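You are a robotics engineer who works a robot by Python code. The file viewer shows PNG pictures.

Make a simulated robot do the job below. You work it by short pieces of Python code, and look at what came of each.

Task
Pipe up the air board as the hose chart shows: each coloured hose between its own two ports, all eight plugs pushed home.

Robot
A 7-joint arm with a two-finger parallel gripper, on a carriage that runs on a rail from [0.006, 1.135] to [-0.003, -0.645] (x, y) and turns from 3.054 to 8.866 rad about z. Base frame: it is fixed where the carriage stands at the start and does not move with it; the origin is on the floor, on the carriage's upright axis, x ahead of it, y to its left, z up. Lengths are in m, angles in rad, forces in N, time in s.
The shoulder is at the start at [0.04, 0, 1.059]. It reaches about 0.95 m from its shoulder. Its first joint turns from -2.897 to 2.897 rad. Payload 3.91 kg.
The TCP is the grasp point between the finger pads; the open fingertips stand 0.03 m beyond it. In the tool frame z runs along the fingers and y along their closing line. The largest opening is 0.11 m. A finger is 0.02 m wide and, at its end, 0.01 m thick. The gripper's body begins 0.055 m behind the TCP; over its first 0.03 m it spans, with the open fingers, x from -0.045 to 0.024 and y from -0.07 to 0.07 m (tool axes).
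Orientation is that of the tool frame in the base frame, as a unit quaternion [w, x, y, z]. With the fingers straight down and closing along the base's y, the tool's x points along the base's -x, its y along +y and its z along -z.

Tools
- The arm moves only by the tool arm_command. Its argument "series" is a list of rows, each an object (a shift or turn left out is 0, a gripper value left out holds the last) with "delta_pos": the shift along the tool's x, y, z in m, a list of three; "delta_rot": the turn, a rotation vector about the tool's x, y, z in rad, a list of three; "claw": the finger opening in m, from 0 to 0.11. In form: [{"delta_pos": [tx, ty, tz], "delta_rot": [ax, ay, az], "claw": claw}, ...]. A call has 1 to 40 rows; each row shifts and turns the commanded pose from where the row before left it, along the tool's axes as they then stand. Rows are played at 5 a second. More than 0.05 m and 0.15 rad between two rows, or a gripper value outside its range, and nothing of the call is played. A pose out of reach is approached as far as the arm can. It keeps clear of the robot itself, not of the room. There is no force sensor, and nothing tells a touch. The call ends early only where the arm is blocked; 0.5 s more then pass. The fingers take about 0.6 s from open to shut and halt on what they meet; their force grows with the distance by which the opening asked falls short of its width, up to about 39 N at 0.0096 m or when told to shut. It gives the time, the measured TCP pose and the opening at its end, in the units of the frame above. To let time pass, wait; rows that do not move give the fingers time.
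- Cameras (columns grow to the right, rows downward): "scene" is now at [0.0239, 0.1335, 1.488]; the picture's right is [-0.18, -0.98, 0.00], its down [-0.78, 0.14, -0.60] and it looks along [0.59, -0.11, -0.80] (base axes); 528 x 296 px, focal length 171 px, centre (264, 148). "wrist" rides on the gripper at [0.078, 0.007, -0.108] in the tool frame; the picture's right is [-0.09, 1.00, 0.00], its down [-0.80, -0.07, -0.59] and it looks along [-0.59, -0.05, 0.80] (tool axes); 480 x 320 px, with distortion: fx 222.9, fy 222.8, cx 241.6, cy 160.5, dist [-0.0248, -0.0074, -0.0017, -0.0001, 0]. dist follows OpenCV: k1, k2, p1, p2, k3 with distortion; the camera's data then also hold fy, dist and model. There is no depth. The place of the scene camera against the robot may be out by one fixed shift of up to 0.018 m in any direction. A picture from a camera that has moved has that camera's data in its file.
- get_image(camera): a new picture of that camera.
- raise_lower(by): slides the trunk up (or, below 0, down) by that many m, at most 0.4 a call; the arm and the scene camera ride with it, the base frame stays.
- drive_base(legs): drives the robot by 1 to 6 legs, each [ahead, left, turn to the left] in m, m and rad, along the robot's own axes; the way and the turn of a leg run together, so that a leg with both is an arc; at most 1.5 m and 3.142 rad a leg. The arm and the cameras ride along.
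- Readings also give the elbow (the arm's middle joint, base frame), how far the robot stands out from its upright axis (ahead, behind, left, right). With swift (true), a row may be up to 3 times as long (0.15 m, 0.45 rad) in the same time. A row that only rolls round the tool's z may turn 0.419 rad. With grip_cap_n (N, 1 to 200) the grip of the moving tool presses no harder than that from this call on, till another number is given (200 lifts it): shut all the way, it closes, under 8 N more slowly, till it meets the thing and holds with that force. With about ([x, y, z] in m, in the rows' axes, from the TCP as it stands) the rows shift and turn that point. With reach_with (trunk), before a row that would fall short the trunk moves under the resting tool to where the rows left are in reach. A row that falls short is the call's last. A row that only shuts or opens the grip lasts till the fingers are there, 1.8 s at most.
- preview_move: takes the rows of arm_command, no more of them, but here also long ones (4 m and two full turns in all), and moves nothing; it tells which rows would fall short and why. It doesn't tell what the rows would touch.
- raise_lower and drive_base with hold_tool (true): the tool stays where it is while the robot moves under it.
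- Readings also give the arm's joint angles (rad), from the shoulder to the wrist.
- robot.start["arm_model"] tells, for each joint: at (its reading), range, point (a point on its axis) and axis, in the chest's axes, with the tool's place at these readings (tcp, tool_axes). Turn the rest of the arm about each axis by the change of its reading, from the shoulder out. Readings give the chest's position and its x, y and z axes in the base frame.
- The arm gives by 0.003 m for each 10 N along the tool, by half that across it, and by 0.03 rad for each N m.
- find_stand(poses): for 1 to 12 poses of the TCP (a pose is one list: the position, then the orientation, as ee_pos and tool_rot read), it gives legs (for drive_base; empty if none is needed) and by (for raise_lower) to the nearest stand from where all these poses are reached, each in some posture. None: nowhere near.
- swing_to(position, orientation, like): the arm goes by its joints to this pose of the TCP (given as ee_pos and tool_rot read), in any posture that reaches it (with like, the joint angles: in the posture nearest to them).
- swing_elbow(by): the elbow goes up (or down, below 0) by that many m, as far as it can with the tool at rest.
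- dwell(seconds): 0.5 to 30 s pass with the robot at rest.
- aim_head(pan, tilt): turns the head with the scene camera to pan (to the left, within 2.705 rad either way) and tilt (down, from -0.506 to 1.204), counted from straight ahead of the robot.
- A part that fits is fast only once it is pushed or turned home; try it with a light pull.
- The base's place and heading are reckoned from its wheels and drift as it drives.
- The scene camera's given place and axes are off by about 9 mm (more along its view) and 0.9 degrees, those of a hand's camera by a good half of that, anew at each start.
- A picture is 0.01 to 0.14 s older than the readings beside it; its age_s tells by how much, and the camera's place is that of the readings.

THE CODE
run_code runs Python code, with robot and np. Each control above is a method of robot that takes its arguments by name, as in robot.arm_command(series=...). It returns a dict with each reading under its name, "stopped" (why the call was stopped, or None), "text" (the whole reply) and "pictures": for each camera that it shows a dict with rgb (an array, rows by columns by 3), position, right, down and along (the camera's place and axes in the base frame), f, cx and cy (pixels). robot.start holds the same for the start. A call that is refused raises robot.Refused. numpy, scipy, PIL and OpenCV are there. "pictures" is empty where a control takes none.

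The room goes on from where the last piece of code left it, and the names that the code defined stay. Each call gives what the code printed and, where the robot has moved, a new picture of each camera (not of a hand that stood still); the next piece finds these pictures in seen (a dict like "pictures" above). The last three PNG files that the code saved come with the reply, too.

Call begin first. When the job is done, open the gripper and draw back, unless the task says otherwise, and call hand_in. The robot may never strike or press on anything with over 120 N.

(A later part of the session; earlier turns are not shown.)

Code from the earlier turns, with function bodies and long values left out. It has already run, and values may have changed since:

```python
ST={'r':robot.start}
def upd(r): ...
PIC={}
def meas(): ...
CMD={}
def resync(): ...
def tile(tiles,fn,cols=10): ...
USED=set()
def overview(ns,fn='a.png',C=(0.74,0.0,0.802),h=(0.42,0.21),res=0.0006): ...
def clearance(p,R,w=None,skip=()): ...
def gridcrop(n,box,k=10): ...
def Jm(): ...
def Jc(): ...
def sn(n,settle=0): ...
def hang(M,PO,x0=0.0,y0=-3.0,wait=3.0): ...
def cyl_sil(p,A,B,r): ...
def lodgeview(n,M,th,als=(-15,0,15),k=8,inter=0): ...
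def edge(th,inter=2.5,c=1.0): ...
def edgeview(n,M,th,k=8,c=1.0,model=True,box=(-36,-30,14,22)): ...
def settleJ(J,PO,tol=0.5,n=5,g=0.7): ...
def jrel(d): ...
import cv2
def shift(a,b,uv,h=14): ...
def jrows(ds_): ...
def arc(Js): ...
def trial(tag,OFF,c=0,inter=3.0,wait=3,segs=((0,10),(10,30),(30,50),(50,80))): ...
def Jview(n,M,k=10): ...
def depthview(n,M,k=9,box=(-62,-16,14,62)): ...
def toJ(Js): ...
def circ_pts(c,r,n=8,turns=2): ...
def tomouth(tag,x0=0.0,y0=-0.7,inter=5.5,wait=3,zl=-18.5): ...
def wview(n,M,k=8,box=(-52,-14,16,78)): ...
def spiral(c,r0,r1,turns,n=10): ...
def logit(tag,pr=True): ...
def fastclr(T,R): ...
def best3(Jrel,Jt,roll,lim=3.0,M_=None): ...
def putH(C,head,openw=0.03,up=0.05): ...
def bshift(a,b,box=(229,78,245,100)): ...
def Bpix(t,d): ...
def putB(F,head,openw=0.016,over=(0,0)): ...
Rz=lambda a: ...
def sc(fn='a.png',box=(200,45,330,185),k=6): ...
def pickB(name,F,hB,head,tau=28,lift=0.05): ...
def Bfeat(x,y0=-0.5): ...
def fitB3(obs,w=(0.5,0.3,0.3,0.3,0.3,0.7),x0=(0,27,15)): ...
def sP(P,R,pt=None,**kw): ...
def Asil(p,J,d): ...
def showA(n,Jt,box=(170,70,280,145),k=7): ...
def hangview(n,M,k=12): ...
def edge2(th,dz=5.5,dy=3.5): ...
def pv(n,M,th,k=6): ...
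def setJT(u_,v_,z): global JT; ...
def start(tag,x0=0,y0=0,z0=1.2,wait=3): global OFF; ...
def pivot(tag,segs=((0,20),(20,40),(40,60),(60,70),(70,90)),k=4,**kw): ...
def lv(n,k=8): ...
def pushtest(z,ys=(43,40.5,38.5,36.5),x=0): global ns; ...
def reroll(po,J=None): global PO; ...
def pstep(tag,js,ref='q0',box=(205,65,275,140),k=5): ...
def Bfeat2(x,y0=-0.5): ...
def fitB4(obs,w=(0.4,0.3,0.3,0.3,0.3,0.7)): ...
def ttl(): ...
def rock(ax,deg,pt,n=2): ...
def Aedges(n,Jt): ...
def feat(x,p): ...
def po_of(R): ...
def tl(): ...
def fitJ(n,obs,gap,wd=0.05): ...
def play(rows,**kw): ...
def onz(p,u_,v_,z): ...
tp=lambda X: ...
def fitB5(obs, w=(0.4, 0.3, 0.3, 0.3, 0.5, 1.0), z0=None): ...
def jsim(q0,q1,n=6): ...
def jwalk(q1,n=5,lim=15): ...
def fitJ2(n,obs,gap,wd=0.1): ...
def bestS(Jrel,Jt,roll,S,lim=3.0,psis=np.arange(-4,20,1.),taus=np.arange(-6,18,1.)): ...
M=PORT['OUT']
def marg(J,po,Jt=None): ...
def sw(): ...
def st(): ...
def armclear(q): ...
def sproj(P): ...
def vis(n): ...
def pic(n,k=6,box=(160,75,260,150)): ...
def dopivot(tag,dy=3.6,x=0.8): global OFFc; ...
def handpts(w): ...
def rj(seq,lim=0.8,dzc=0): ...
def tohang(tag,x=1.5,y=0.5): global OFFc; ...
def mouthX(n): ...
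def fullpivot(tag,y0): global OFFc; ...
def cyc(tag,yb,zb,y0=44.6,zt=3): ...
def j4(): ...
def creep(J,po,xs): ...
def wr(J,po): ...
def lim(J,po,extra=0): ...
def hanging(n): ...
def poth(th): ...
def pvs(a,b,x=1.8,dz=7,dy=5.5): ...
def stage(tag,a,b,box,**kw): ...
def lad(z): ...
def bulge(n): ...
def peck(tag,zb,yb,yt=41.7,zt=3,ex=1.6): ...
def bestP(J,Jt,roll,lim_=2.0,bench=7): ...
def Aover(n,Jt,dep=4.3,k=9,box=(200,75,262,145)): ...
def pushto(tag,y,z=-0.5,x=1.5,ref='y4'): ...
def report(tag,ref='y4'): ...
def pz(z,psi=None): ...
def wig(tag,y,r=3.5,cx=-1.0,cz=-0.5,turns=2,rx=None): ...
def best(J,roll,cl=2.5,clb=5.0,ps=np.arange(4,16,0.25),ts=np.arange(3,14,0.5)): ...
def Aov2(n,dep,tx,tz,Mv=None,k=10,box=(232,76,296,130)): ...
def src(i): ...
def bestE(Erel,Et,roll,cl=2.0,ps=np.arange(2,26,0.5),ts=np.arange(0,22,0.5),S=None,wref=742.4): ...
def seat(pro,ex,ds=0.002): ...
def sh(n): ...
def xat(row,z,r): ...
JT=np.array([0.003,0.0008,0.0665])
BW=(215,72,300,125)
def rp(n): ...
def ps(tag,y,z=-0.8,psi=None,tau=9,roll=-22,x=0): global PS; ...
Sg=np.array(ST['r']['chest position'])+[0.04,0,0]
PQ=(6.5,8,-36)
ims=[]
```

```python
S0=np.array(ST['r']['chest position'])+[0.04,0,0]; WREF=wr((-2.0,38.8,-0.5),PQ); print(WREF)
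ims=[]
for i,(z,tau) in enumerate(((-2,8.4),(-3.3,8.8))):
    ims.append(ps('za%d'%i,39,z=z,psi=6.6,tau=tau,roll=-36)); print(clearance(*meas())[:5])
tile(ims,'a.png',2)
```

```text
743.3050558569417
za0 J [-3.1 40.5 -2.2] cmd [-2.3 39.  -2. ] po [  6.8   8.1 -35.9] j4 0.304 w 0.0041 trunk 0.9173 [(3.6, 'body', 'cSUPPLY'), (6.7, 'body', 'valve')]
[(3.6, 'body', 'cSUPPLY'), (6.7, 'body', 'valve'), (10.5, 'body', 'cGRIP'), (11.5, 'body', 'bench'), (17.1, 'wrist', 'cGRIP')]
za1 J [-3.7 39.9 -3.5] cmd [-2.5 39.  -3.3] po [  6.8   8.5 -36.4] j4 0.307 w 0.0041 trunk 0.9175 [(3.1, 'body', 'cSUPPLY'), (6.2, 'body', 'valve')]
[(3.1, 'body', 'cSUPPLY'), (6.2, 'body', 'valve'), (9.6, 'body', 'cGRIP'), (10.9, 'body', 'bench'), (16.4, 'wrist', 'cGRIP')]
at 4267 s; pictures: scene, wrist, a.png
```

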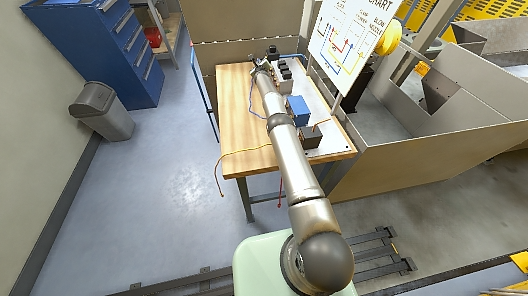

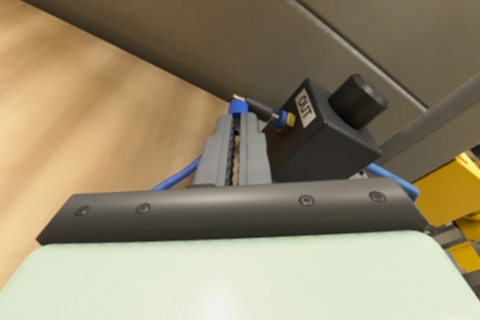

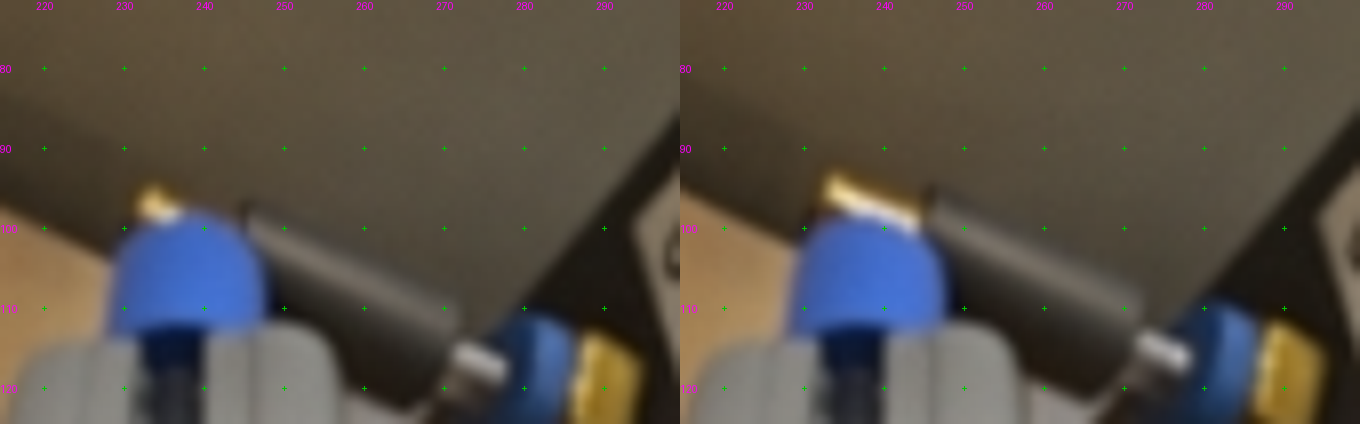

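```python
ims=[ps('zb%d'%i,y,z=-3.0,psi=psi,tau=8.5,roll=-36) for i,(y,psi) in enumerate(((37.5,6.6),(36,6.8),(34.5,7.2),(33.0,7.6)))]
tile(ims,'a.png',2)
```

```text
zb0 J [-3.  38.5 -1. ] cmd [-2.4 37.5 -3. ] po [  6.5   8.2 -36.4] j4 0.25 w 0.0041 trunk 0.9313 [(2.8, 'body', 'cSUPPLY'), (4.1, 'body', 'valve')]
zb1 J [-3.1 38.8 -2.5] cmd [-2.5 36.  -3. ] po [  6.4   8.1 -36.4] j4 0.244 w 0.0041 trunk 0.93 [(2.0, 'body', 'cSUPPLY'), (4.1, 'body', 'valve')]
zb2 J [-3.5 38.7 -3.1] cmd [-2.7 34.5 -3. ] po [  6.6   8.3 -36.2] j4 0.264 w 0.0041 trunk 0.93 [(2.0, 'body', 'cSUPPLY'), (4.6, 'body', 'valve')]
zb3 J [-2.5 38.3 -2.3] cmd [-2.9 33.  -3. ] po [  6.7   8.6 -36.1] j4 0.218 w 0.0041 trunk 0.9276 [(3.0, 'body', 'cSUPPLY'), (4.3, 'body', 'valve')]
at 4270 s; pictures: scene, wrist, a.png
```

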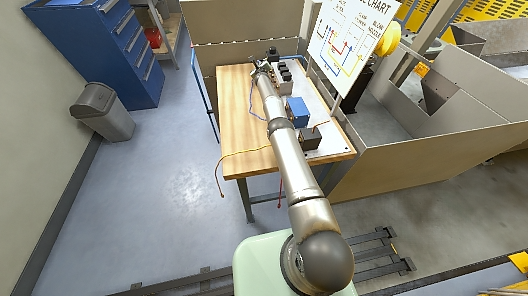

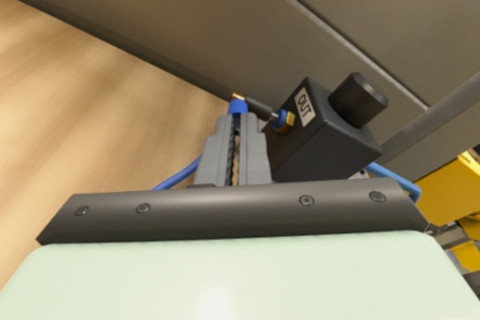

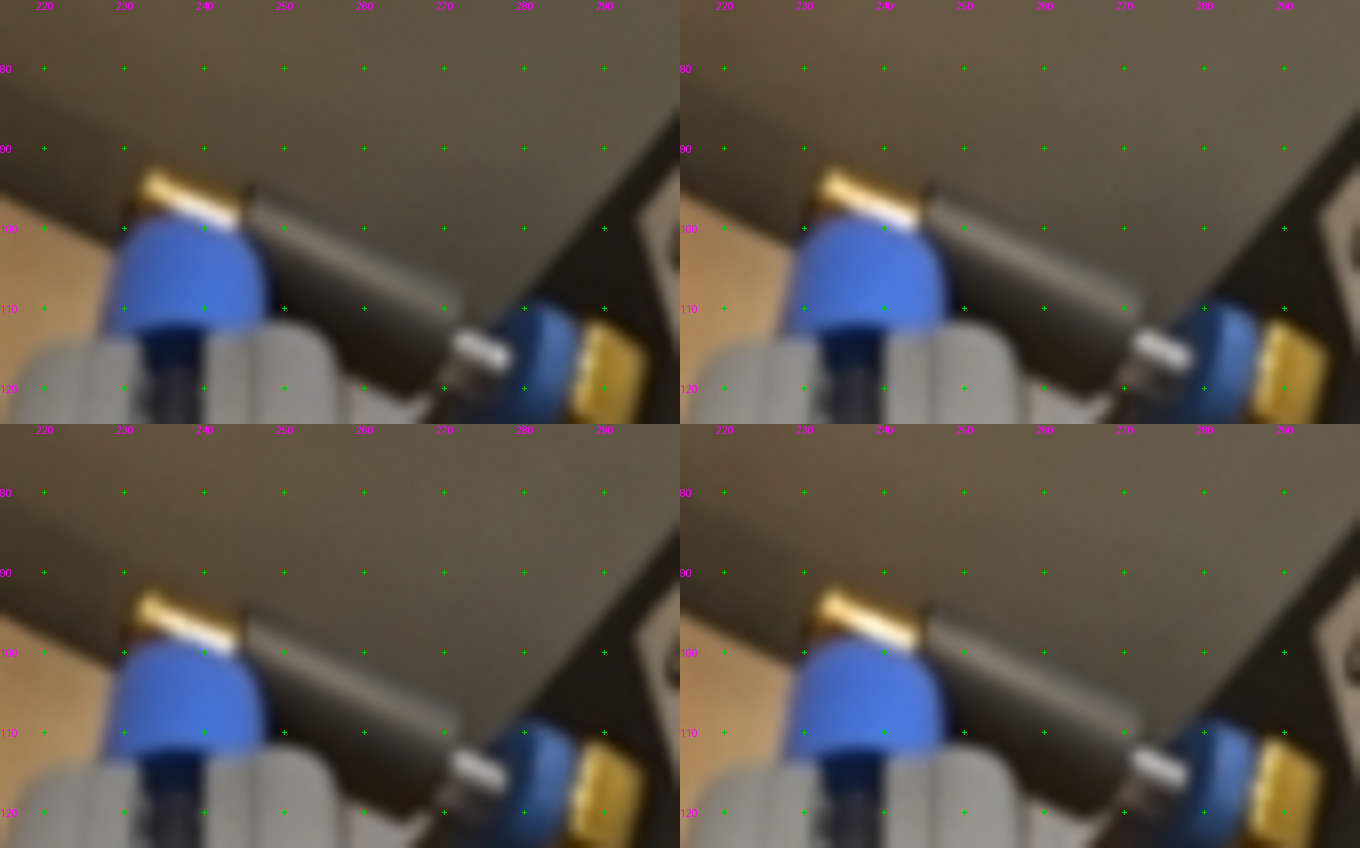

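```python
print(bshift('za0','zb3',box=(228,99,248,118)))
rj([((-5,37,-2),(7.8,8.5,-36)),((-9,40,-1),(8,8.5,-36)),((-16,41,0),(8,8.5,-36))],lim=-6); rp('zc').save('a.png'); st()
```

```text
[-0.3667  0.2401]
zc J [-17.2  42.1  -2.6] cmd [-16.  41.   0.] po [  8.3   8.3 -36.3] j4 0.585 w 0.0041 trunk 0.9291 [(7.2, 'body', 'cSUPPLY'), (11.4, 'body', 'bench')]
J [-17.2  42.1  -2.6] cmd [-16.  41.   0.] po [  8.3   8.3 -36.3] q [-0.01  1.35 -0.04  0.58  0.6  -0.25  1.99] sw 730.4 [-0.001  -0.043   0.9291]
at 4272 s; pictures: scene, wrist, a.png
```

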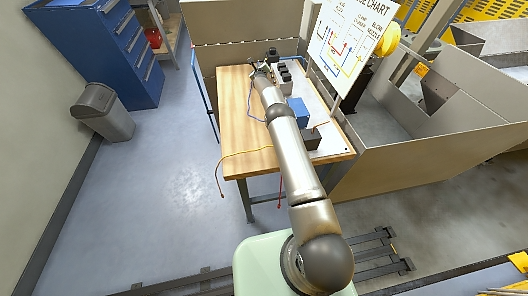

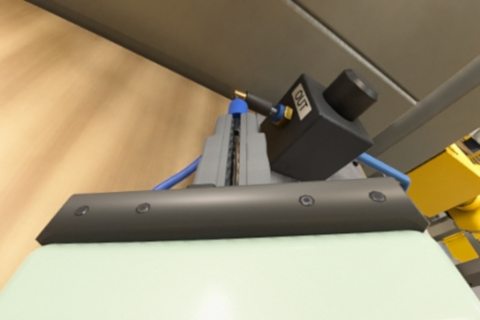

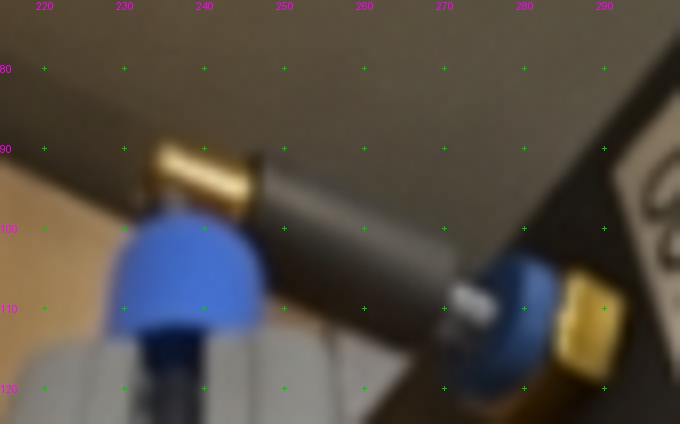

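```python
upd(robot.raise_lower(by=-0.011,hold_tool=True)); resync(); st(); print(armclear(ST['r']['joint angles']))
S0=np.array(ST['r']['chest position'])+[0.04,0,0]; WREF=742.9
def rp(n):
    sn(n); p,R=meas(); print(n,'J',((Jm()-M)*1000).round(1),'cmd',((Jc()-M)*1000).round(1),'dpo',(po_of(R)-po_of(CMD['R'])).round(1),'j4',j4(),'w',ST['r']['grip_width'],'trunk',ST['r']['chest position'][2],[(a,c) for a,b,c in clearance(p,R)[:2]]); return gridcrop(n,BW,8)
ims=[]
for i,x in enumerate((-10,-6.5,0)):
    ims.append(ps('zd%d'%i,40,z=-2.0,psi=8.2,tau=8.5,roll=-36,x=x))
    if j4()<0.31: break
tile(ims,'a.png',2)
```

```text
J [-17.6  42.6  -2.1] cmd [-17.6  42.6  -2.1] po [  8.3   8.5 -36.3] q [-0.01  1.33 -0.03  0.59  0.62 -0.24  1.96] sw 729.9 [-0.001  -0.0429  0.921 ]
[('upper', 122, 'pINLET'), ('fore', 83, 'cBLOW'), ('fore2', 77, 'pFRONT'), ('wr', 70, 'cOPEN')]
zd0 J [-9.9 39.  -2.1] cmd [-10.  40.  -2.] dpo [-0.5  0.   0.1] j4 0.48 w 0.0041 trunk 0.921 [(4.5, 'cSUPPLY'), (7.2, 'valve')]
zd1 J [-6.4 40.1 -0.3] cmd [-6.5 40.  -2. ] dpo [ 0.  -0.2  0.2] j4 0.394 w 0.0041 trunk 0.921 [(7.1, 'cSUPPLY'), (9.3, 'valve')]
zd2 J [-4.6 39.9 -0.8] cmd [-4.4 40.  -2. ] dpo [-0.4 -0.2  0.2] j4 0.344 w 0.0041 trunk 0.9123 [(5.9, 'cSUPPLY'), (8.2, 'valve')]
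at 4275 s; pictures: scene, wrist, a.png
```

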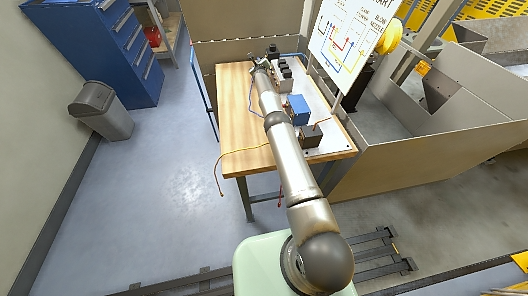

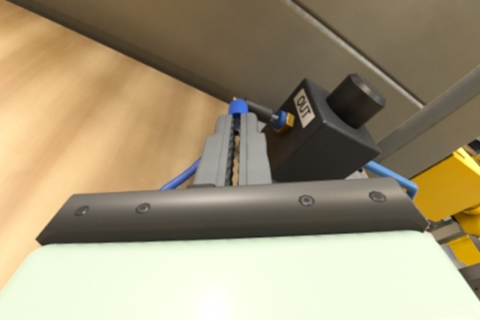

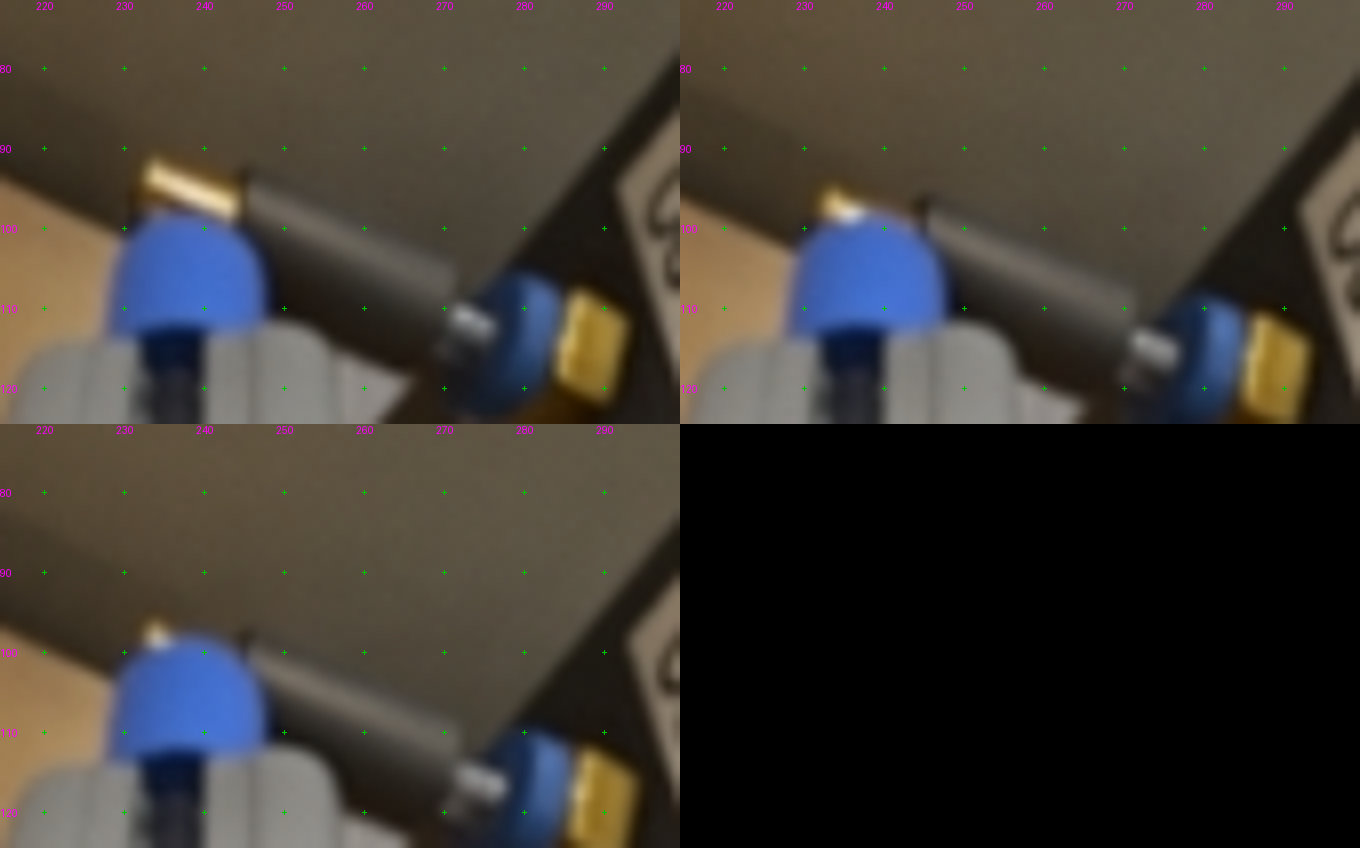

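```python
print(armclear(ST['r']['joint angles']),ST['r']['elbow'])
WREF=742.6
ims=[ps('ze0',40,z=-4.5,psi=8.3,tau=9.0,roll=-35)]
for i,(y,psi) in enumerate(((38.5,8.4),(37,8.7),(35.5,9.1))):
    if j4()<0.26: break
    ims.append(ps('ze%d'%(i+1),y,z=-4.5,psi=psi,tau=9.0,roll=-35))
tile(ims,'a.png',2); print(clearance(*meas())[:5],armclear(ST['r']['joint angles']))
```

```text
[('upper', 80, 'pINLET'), ('fore', 76, 'pFRONT'), ('fore2', 61, 'pFRONT'), ('wr', 67, 'cGRIP')] [0.4204, -0.0396, 0.9235]
ze0 J [-5.5 38.8 -3. ] cmd [-5.1 40.  -4.5] dpo [-0.1 -0.4  0.2] j4 0.353 w 0.0041 trunk 0.9123 [(4.5, 'cSUPPLY'), (7.8, 'valve')]
ze1 J [-5.1 38.2 -2.3] cmd [-5.2 38.5 -4.5] dpo [-0.2 -0.4  0.3] j4 0.34 w 0.0041 trunk 0.9123 [(4.2, 'cSUPPLY'), (7.1, 'valve')]
ze2 J [-5.2 38.8 -2.7] cmd [-5.4 37.  -4.5] dpo [-0.8 -0.2  0.2] j4 0.344 w 0.0041 trunk 0.9123 [(4.3, 'cSUPPLY'), (7.2, 'valve')]
ze3 J [-5.5 38.1 -1.7] cmd [-5.7 35.5 -4.5] dpo [-0.6 -0.3  0.3] j4 0.347 w 0.0041 trunk 0.9123 [(5.2, 'cSUPPLY'), (7.7, 'valve')]
[(5.2, 'body', 'cSUPPLY'), (7.7, 'body', 'valve'), (12.9, 'body', 'cGRIP'), (14.1, 'body', 'bench'), (20.3, 'wrist', 'cGRIP')] [('upper', 81, 'pINLET'), ('fore', 78, 'pFRONT'), ('fore2', 62, 'pFRONT'), ('wr', 68, 'cGRIP')]
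at 4279 s; pictures: scene, wrist, a.png
```

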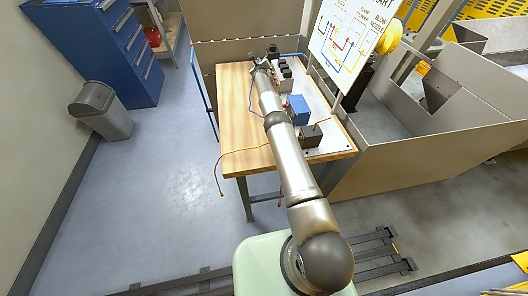

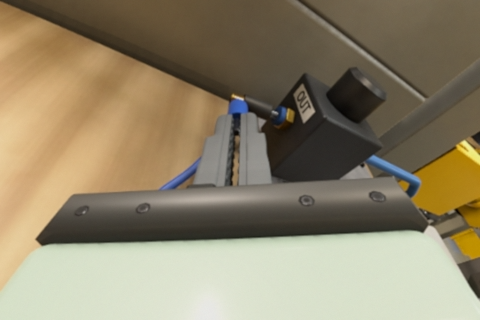

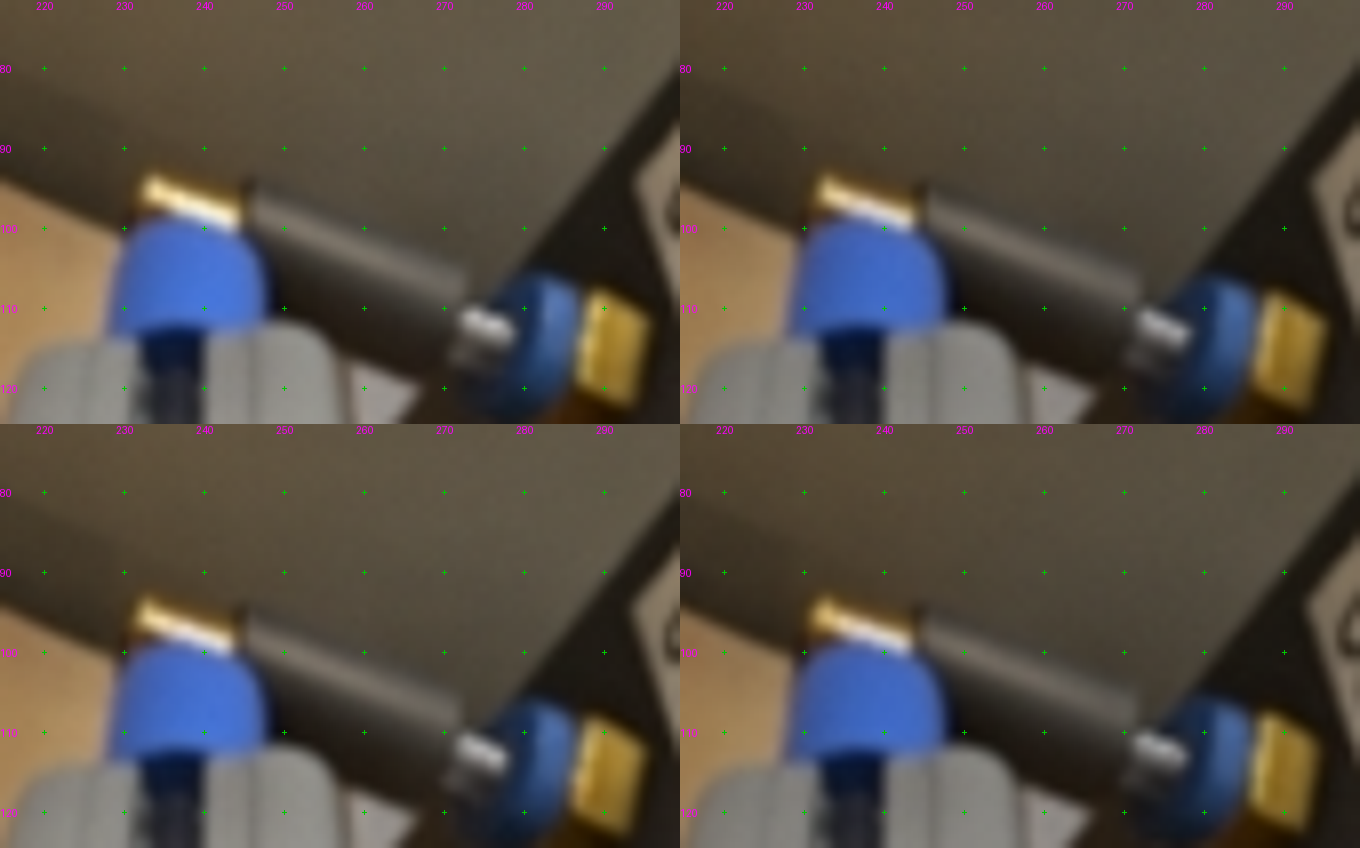

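```python
def gshift(a,b,box,ch=0):
    A=cv2.cvtColor(PIC[a]['rgb'],cv2.COLOR_RGB2LAB)[...,ch].astype(np.float32); B=cv2.cvtColor(PIC[b]['rgb'],cv2.COLOR_RGB2LAB)[...,ch].astype(np.float32)
    W=np.array([[1,0,box[0]],[0,1,box[1]]],np.float32); cc,W=cv2.findTransformECC(A[box[1]:box[3],box[0]:box[2]],B,W,cv2.MOTION_TRANSLATION,(3,80,1e-6),None,3); return (W[:,2]-box[:2]).round(2)
def ana(a,b): print(b,'B',gshift(a,b,(226,101,251,112),2),'fing',gshift(a,b,(215,114,258,135)),'A',gshift(a,b,(243,90,275,110)),'Afer',gshift(a,b,(229,90,248,98)),'reg',gshift(a,b,(280,80,320,128)))
for n in ('ze1','ze2','ze3'): ana('ze0',n)
for n in ('zb0','zb1','zb2','zb3'): ana('za1',n)
for n in ('x1','x2'): ana('x0',n)
for n in ('x4','x5'): ana('x3',n)
```

```text
ze1 B [-0.04  0.07] fing [-0.03  0.15] A [-0.23  0.33] Afer [-0.57  0.09] reg [-0.46  0.34]
ze2 B [-0.11  0.04] fing [-0.04  0.13] A [-0.3   0.37] Afer [-0.63  0.07] reg [-0.51  0.45]
ze3 B [-0.25  0.05] fing [-0.04  0.15] A [-0.43  0.23] Afer [-1.11 -0.12] reg [-1.16 -0.05]
zb0 B [-0.1   0.04] fing [-0.03  0.1 ] A [-0.12 -0.48] Afer [ 0.05 -0.86] reg [ 0.06 -0.09]
zb1 B [-0.13  0.04] fing [-0.06  0.1 ] A [-0.2  -0.56] Afer [-0.16 -0.9 ] reg [ 0.16 -0.2 ]
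zb2 B [-0.32  0.06] fing [-0.07  0.11] A [-0.41 -0.65] Afer [-0.65 -0.95] reg [-0.41 -0.73]
zb3 B [-0.37  0.04] fing [-0.03  0.11] A [-0.54 -1.16] Afer [-0.38 -1.56] reg [-0.47 -1.11]
x1 B [-0.02 -0.06] fing [-0.02  0.04] A [-1.06 -0.87] Afer [-1.59 -0.78] reg [-1.11 -1.09]
x2 B [ 0.02 -0.08] fing [-0.01  0.05] A [-1.63 -0.91] Afer [-2.92 -0.9 ] reg [-2.55 -1.08]
x4 B [-0.14  0.13] fing [-0.01  0.05] A [-0.98  0.11] Afer [-2.04 -0.18] reg [-2.17  0.21]
x5 B [-0.27  0.15] fing [-0.04  0.05] A [-1.6  -0.54] Afer [-3.07 -0.89] reg [-3.53 -0.45]
at 4279 s; pictures: none, as the robot has not moved
```

```python
ims=[]
for i,(y,psi) in enumerate(((34,9.4),(32.5,9.7),(31,10.05),(29.5,10.4))):
    n='ze%d'%(i+4); ims.append(ps(n,y,z=-4.5,psi=psi,tau=9.0,roll=-35)); ana('ze0',n)
    if j4()<0.25 or ST['r']['grip_width']>0.0055: break
tile(ims,'a.png',2)
```

```text
ze4 J [-5.6 38.2 -2.4] cmd [-5.9 34.  -4.5] dpo [-0.9 -0.3  0.4] j4 0.347 w 0.0041 trunk 0.9123 [(4.9, 'cSUPPLY'), (7.8, 'valve')]
ze4 B [-0.22  0.01] fing [-0.05  0.13] A [-0.42  0.23] Afer [-0.92 -0.06] reg [-1.12 -0.04]
ze5 J [-5.4 37.5 -1.9] cmd [-6.1 32.5 -4.5] dpo [-1.2 -0.2  0.3] j4 0.339 w 0.0041 trunk 0.9123 [(4.7, 'cSUPPLY'), (7.2, 'valve')]
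ze5 B [-0.37 -0.01] fing [-0.    0.16] A [-0.65  0.15] Afer [-1.35 -0.07] reg [-1.15 -0.4 ]
ze6 J [-5.8 36.6 -2. ] cmd [-6.4 31.  -4.5] dpo [-1.2 -0.1  0.5] j4 0.337 w 0.0041 trunk 0.9123 [(4.6, 'cSUPPLY'), (7.1, 'valve')]
ze6 B [-0.61 -0.02] fing [-0.03  0.09] A [-0.87 -0.07] Afer [-1.55 -0.46] reg [-2.1  -0.82]
ze7 J [-4.9 37.  -2.6] cmd [-6.7 29.5 -4.5] dpo [-1.9  0.   0.5] j4 0.328 w 0.0042 trunk 0.9123 [(4.1, 'cSUPPLY'), (6.7, 'valve')]
ze7 B [-1.   -0.63] fing [-0.05  0.07] A [-1.26 -0.73] Afer [-1.87 -1.52] reg [-2.74 -0.65]
at 4281 s; pictures: scene, wrist, a.png
```

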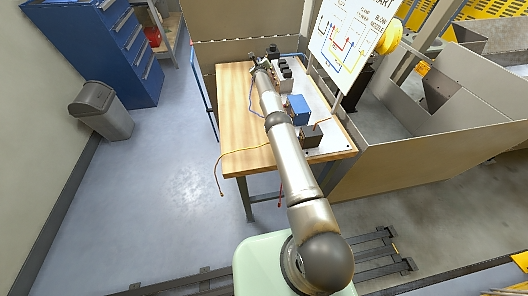

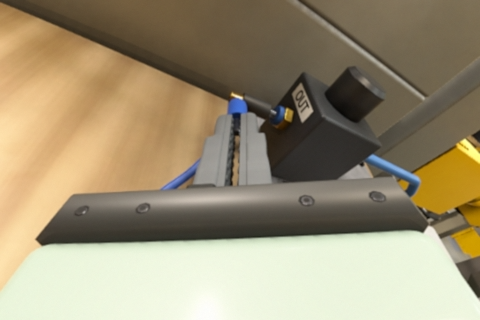

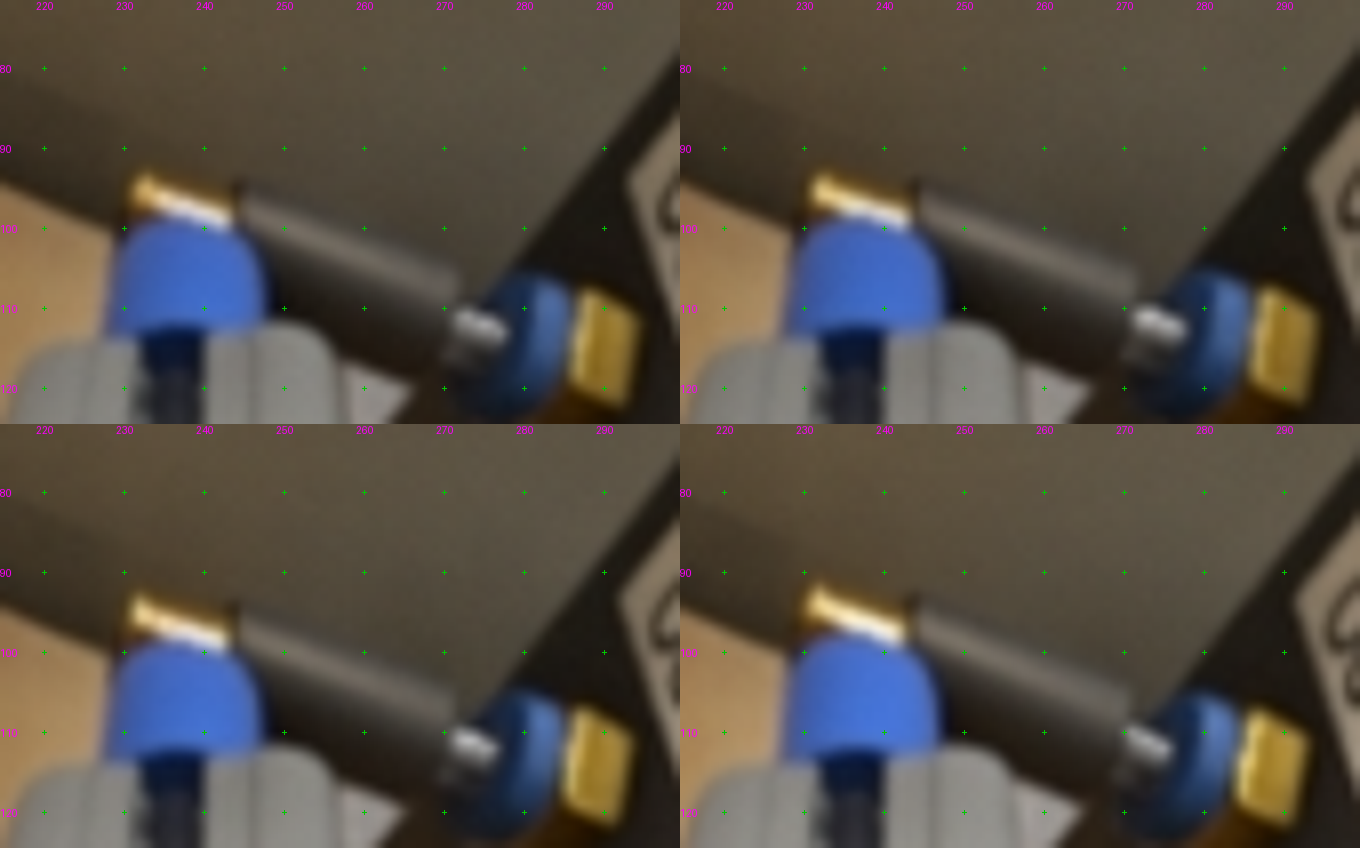

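```python
ims=[]
for i,(y,psi,tau,roll) in enumerate(((28,11.0,9.3,-33),(26.5,11.6,9.6,-31))):
    n='ze%d'%(i+8); ims.append(ps(n,y,z=-4.0,psi=psi,tau=tau,roll=roll)); ana('ze0',n)
    if j4()<0.25 or ST['r']['grip_width']>0.0055: break
tile(ims,'a.png',2)
```

```text
ze8 J [-6.1 35.8 -1.7] cmd [-7.3 28.  -4. ] dpo [-1.6  0.1  0.1] j4 0.328 w 0.0042 trunk 0.9123 [(4.9, 'cSUPPLY'), (7.1, 'valve')]
ze8 B [-1.15 -1.31] fing [-0.07 -0.1 ] A [-1.54 -1.93] Afer [-2.44 -2.39] reg [-4.15 -3.53]
ze9 J [-6.5 35.  -2.7] cmd [-8.  26.5 -4. ] dpo [-2.  -0.1  0.3] j4 0.332 w 0.0042 trunk 0.9123 [(2.9, 'cSUPPLY'), (6.6, 'valve')]
ze9 B [-1.24 -1.45] fing [-0.11 -0.07] A [-1.63 -2.53] Afer [-2.53 -2.34] reg [-4.53 -5.77]
at 4282 s; pictures: scene, wrist, a.png
```

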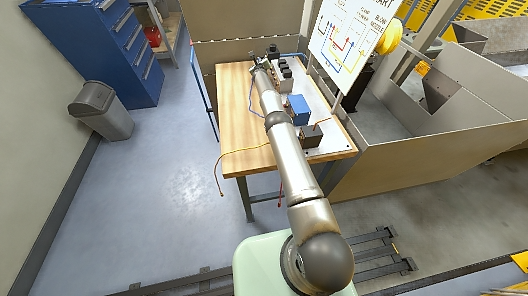

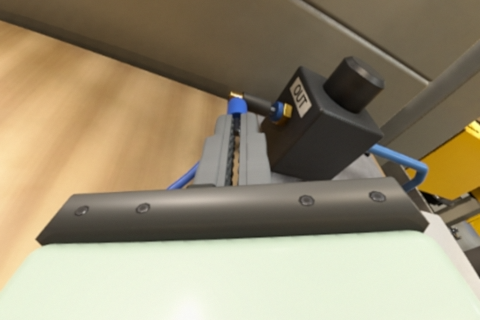

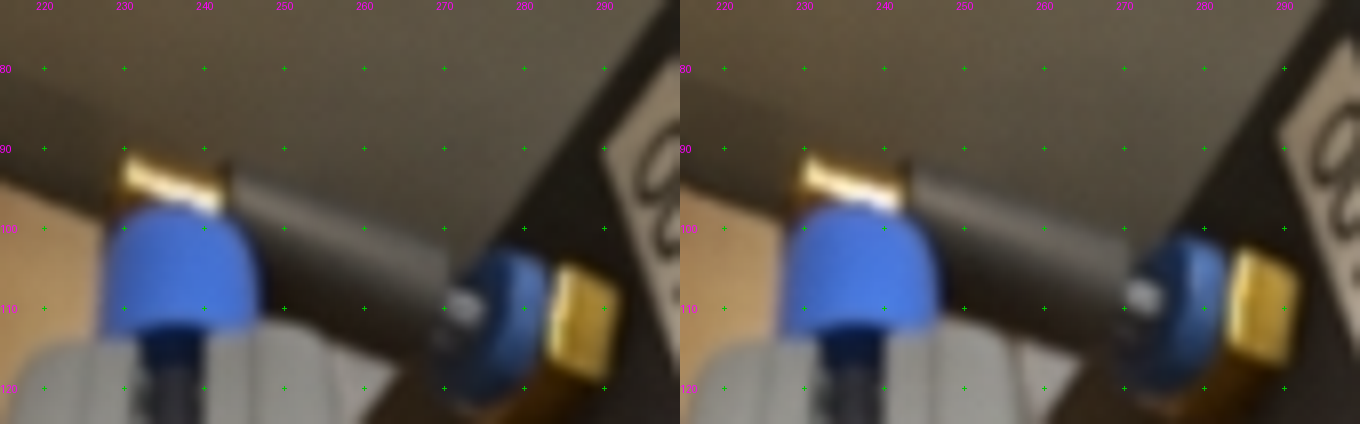

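```python
ims=[]
for i,(y,psi,tau,roll) in enumerate(((25,12.2,9.8,-30),(23.5,12.7,9.9,-30))):
    n='ze%d'%(i+10); ims.append(ps(n,y,z=-3.7,psi=psi,tau=tau,roll=roll)); ana('ze9',n)
    if j4()<0.25 or ST['r']['grip_width']>0.0055: break
tile(ims,'a.png',2)
```

```text
ze10 J [-7.2 33.5 -2.4] cmd [-8.7 25.  -3.7] dpo [-2.   0.3  0.3] j4 0.339 w 0.0042 trunk 0.9118 [(3.6, 'cSUPPLY'), (6.5, 'valve')]
ze10 B [-0.08 -0.26] fing [-0.06  0.05] A [-0.27 -0.54] Afer [-0.44 -0.38] reg [-2.   -1.73]
ze11 J [-6.9 33.  -1.6] cmd [-9.2 23.5 -3.7] dpo [-2.2  0.1  0.4] j4 0.33 w 0.0042 trunk 0.9118 [(4.1, 'cSUPPLY'), (6.5, 'valve')]
ze11 B [-0.21 -0.35] fing [-0.08  0.06] A [-0.51 -1.24] Afer [-0.66 -0.52] reg [-2.07 -2.9 ]
at 4283 s; pictures: scene, wrist, a.png
```

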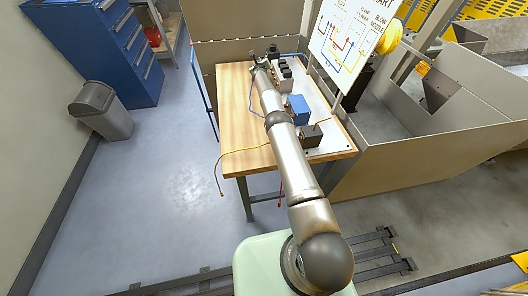

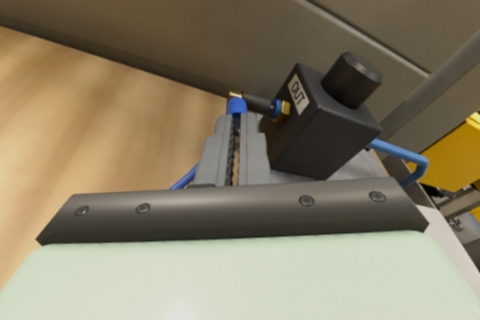

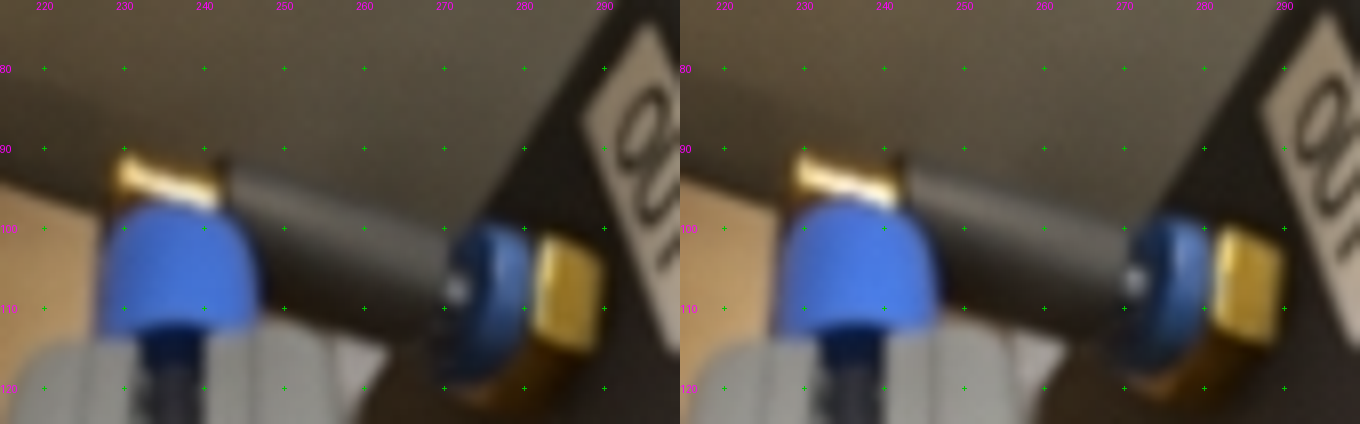

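```python
ims=[]
for i,(y,psi,tau,roll) in enumerate(((22,13.2,9.9,-30),(20.5,13.7,9.9,-30))):
    n='ze%d'%(i+12); ims.append(ps(n,y,z=-3.7,psi=psi,tau=tau,roll=roll)); ana('ze11',n)
    if j4()<0.25 or ST['r']['grip_width']>0.0055: break
tile(ims,'a.png',2)
```

```text
ze12 J [-6.8 32.8 -1.5] cmd [-9.8 22.  -3.7] dpo [-2.4 -0.2  0.3] j4 0.326 w 0.0047 trunk 0.9118 [(3.6, 'cSUPPLY'), (6.9, 'valve')]
ze12 B [ 0.04 -0.33] fing [-0.08  0.12] A [-0.91 -0.37] Afer [-0.04 -0.03] reg [-4.28 -1.2 ]
ze13 J [-7.7 28.5 -0.6] cmd [-10.3  20.5  -3.7] dpo [-2.  -0.2  0.6] j4 0.333 w 0.0047 trunk 0.9118 [(3.0, 'cSUPPLY'), (4.7, 'valve')]
ze13 B [-0.03 -0.33] fing [-0.12  0.2 ] A [-0.56 -0.22] Afer [-0.17  0.02] reg [-5.2  -2.11]
at 4285 s; pictures: scene, wrist, a.png
```

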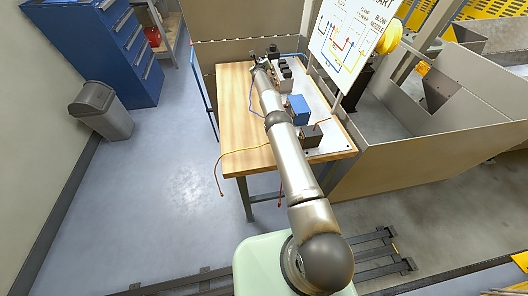

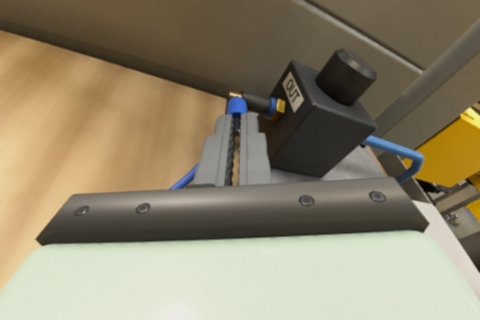

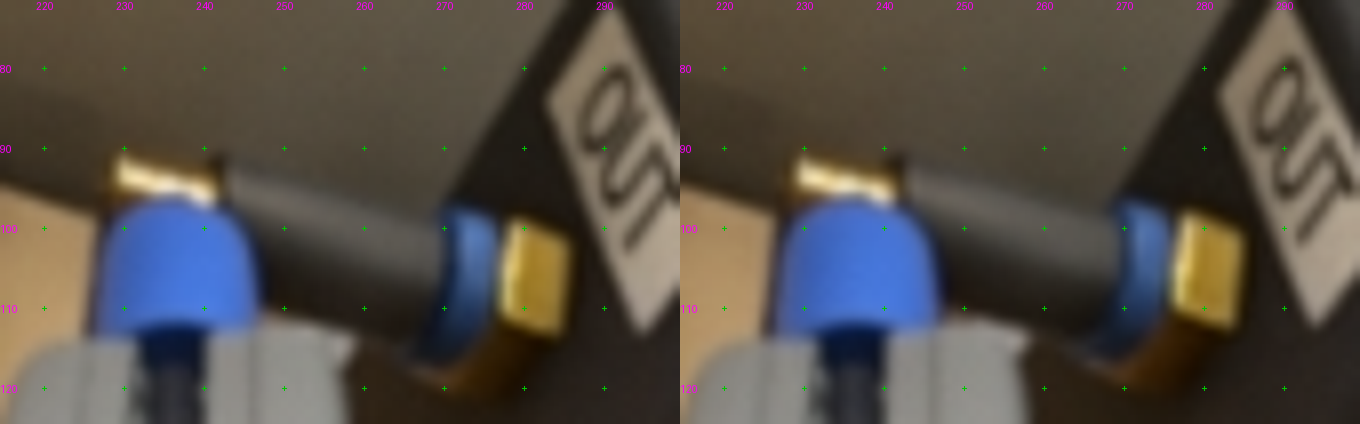

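```python
ims=[]
for i,(y,psi,tau,roll) in enumerate(((19,14.4,9.9,-30),(17.8,14.9,9.9,-30))):
    n='ze%d'%(i+14); ims.append(ps(n,y,z=-3.7,psi=psi,tau=tau,roll=roll)); ana('ze13',n); print(gshift('ze13',n,(268,94,288,116)))
    if j4()<0.25 or ST['r']['grip_width']>0.0058: break
tile(ims,'a.png',2)
```

```text
ze14 J [-8.  28.3 -1.2] cmd [-11.1  19.   -3.7] dpo [-2.3 -0.2  0.4] j4 0.33 w 0.0047 trunk 0.9118 [(3.5, 'cSUPPLY'), (5.3, 'valve')]
ze14 B [ 0.08 -0.24] fing [-0.08  0.13] A [-0.06 -0.12] Afer [ 0.22 -0.09] reg [-0.22 -0.08]
[-0.35 -0.16]
ze15 J [-8.6 28.9 -1.2] cmd [-11.7  17.8  -3.7] dpo [-2.3 -0.3  0.5] j4 0.316 w 0.0047 trunk 0.9118 [(3.5, 'cSUPPLY'), (7.2, 'valve')]
ze15 B [ 0.08 -0.27] fing [-0.08  0.13] A [-0.13 -0.26] Afer [ 0.19 -0.2 ] reg [-0.59 -0.47]
[-0.73 -0.52]
at 4285 s; pictures: scene, wrist, a.png
```

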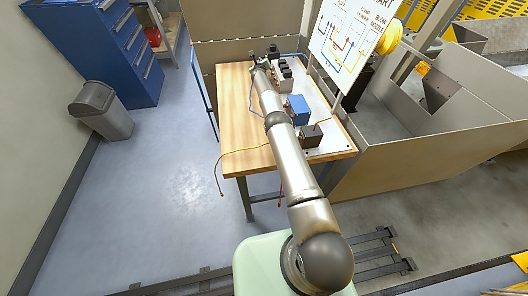

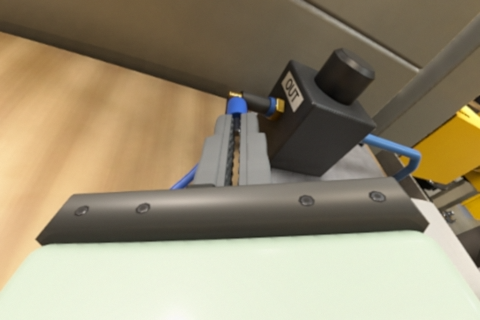

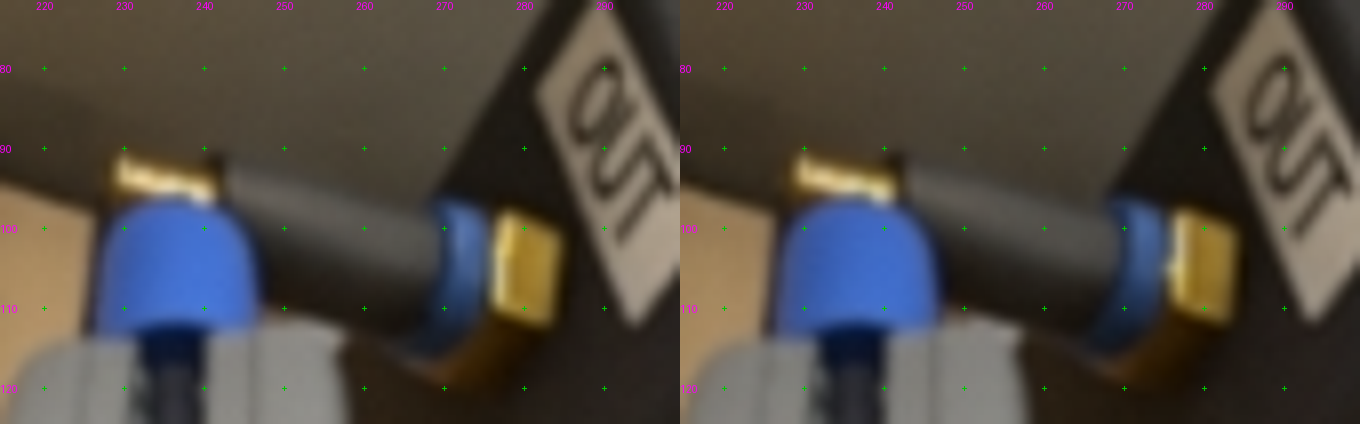

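```python
rj([((-11.5,22,-3.5),(14,9.9,-30)),((-11,27,-3),(13,9.9,-30)),((-11,32,-2),(12.5,9.9,-30)),((-14,36,0),(12,10,-30))],lim=-6); ims=[rp('zf0')]
rj([((-22,39,4),(12,10,-26)),((-35,42,14),(12,10,-22))],lim=0); ims.append(rp('zf1'))
ims.append(gridcrop('w0',BW,8))
tile(ims,'a.png',2)
USED.add('OUT')
```

```text
zf0 J [-12.6  34.7   3.1] cmd [-14.  36.   0.] dpo [-0.3 -0.1  0.2] j4 0.473 w 0.0048 trunk 0.9126 [(9.5, 'cSUPPLY'), (10.9, 'valve')]
zf1 J [-34.2  39.9  14.7] cmd [-35.  42.  14.] dpo [-0.2 -0.2  0.1] j4 0.754 w 0.0048 trunk 0.9129 [(16.6, 'valve'), (18.3, 'cGRIP')]
at 4288 s; pictures: scene, wrist, a.png
```

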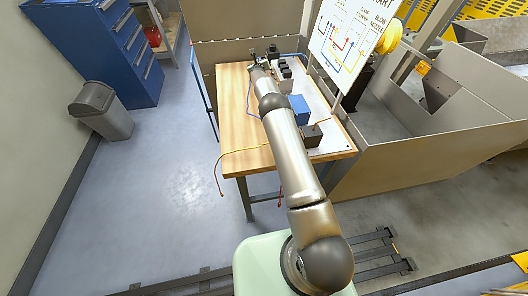

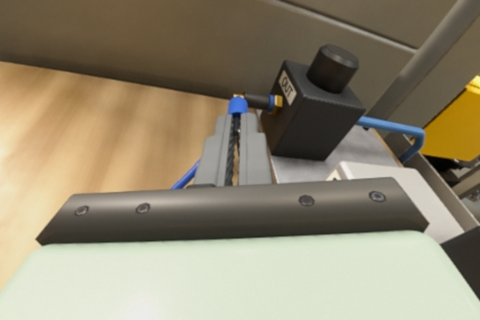

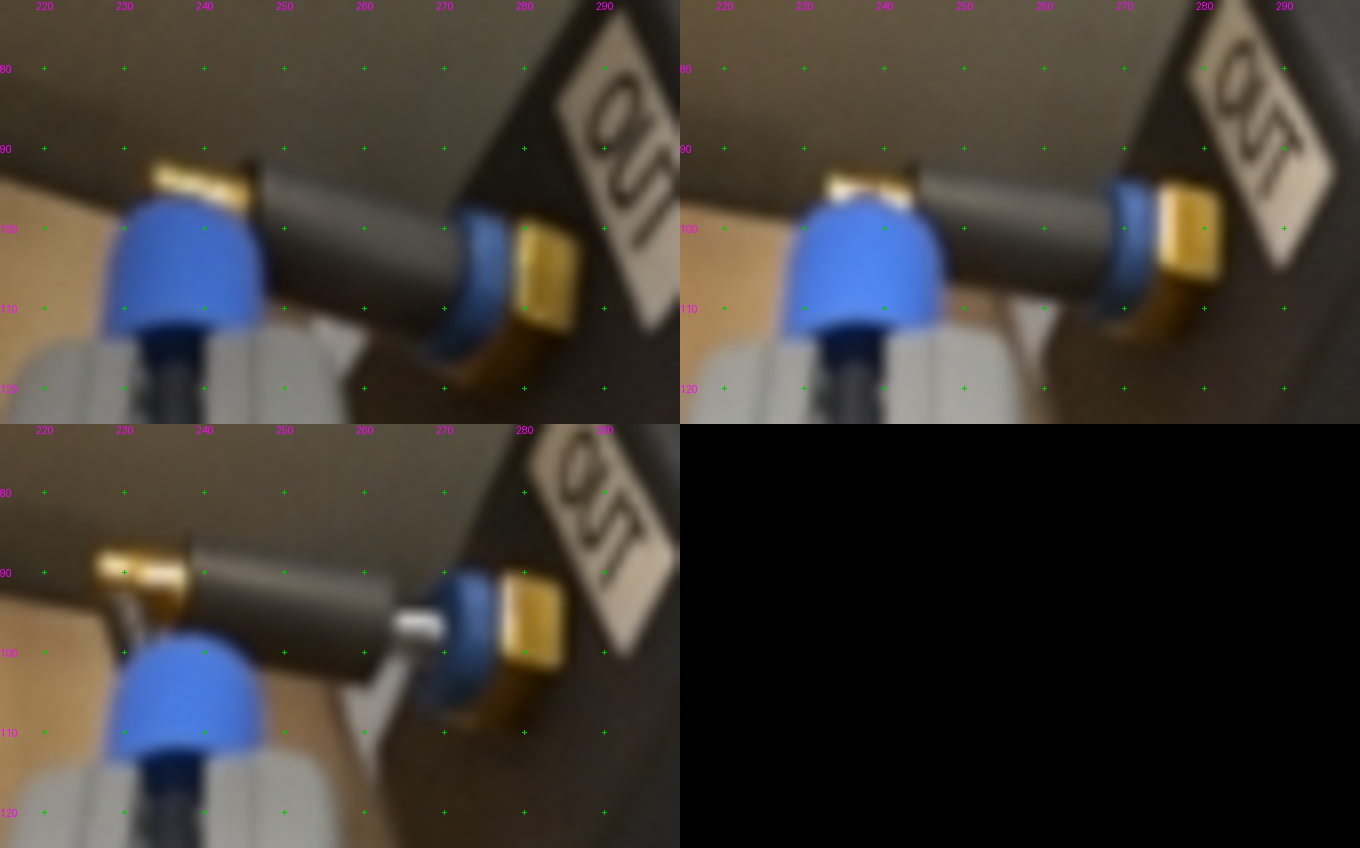

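```python
reroll((18,16,-15),J=(-60,55,35)); reroll((25,24,0),J=(-90,70,50)); sn('k0')
upd(robot.raise_lower(by=0.05,hold_tool=True)); resync(); st()
reroll((25,45,0),J=(-170,100,60)); sn('k1'); reroll((10,70,0),J=(-250,140,50)); sn('k2'); st()
reroll((-30,78,0),J=(-290,170,45)); sn('k3'); st()
sc('b.png',box=(190,50,340,230),k=5)
overview(['k0','k1','k2','k3'],'a.png',C=(0.78,0.0,0.802),h=(0.36,0.18),res=0.0005)
```

```text
J [-88.3  67.7  50.2] cmd [-88.3  67.7  50.2] po [24.6 23.9 -0. ] q [-0.18  1.1  -0.1   0.86  1.85 -0.48  1.6 ] sw 704.8 [-0.0005 -0.0432  0.9679]
J [-250.7  140.7   51.4] cmd [-250.  140.   50.] po [ 8.4 70.   1.7] q [ 0.14  0.91  0.59  0.92  2.51 -1.11  0.55] sw 697.0 [-0.0006 -0.0433  0.9679]
J [-289.9  171.6   46.1] cmd [-290.  170.   45.] po [-31.7  78.    2. ] q [ 0.24  0.98  0.86  0.89  2.49 -1.29 -0.14] sw 700.6 [ 0.0001 -0.0427  0.9693]
at 4298 s; pictures: scene, wrist, b.png, a.png
```

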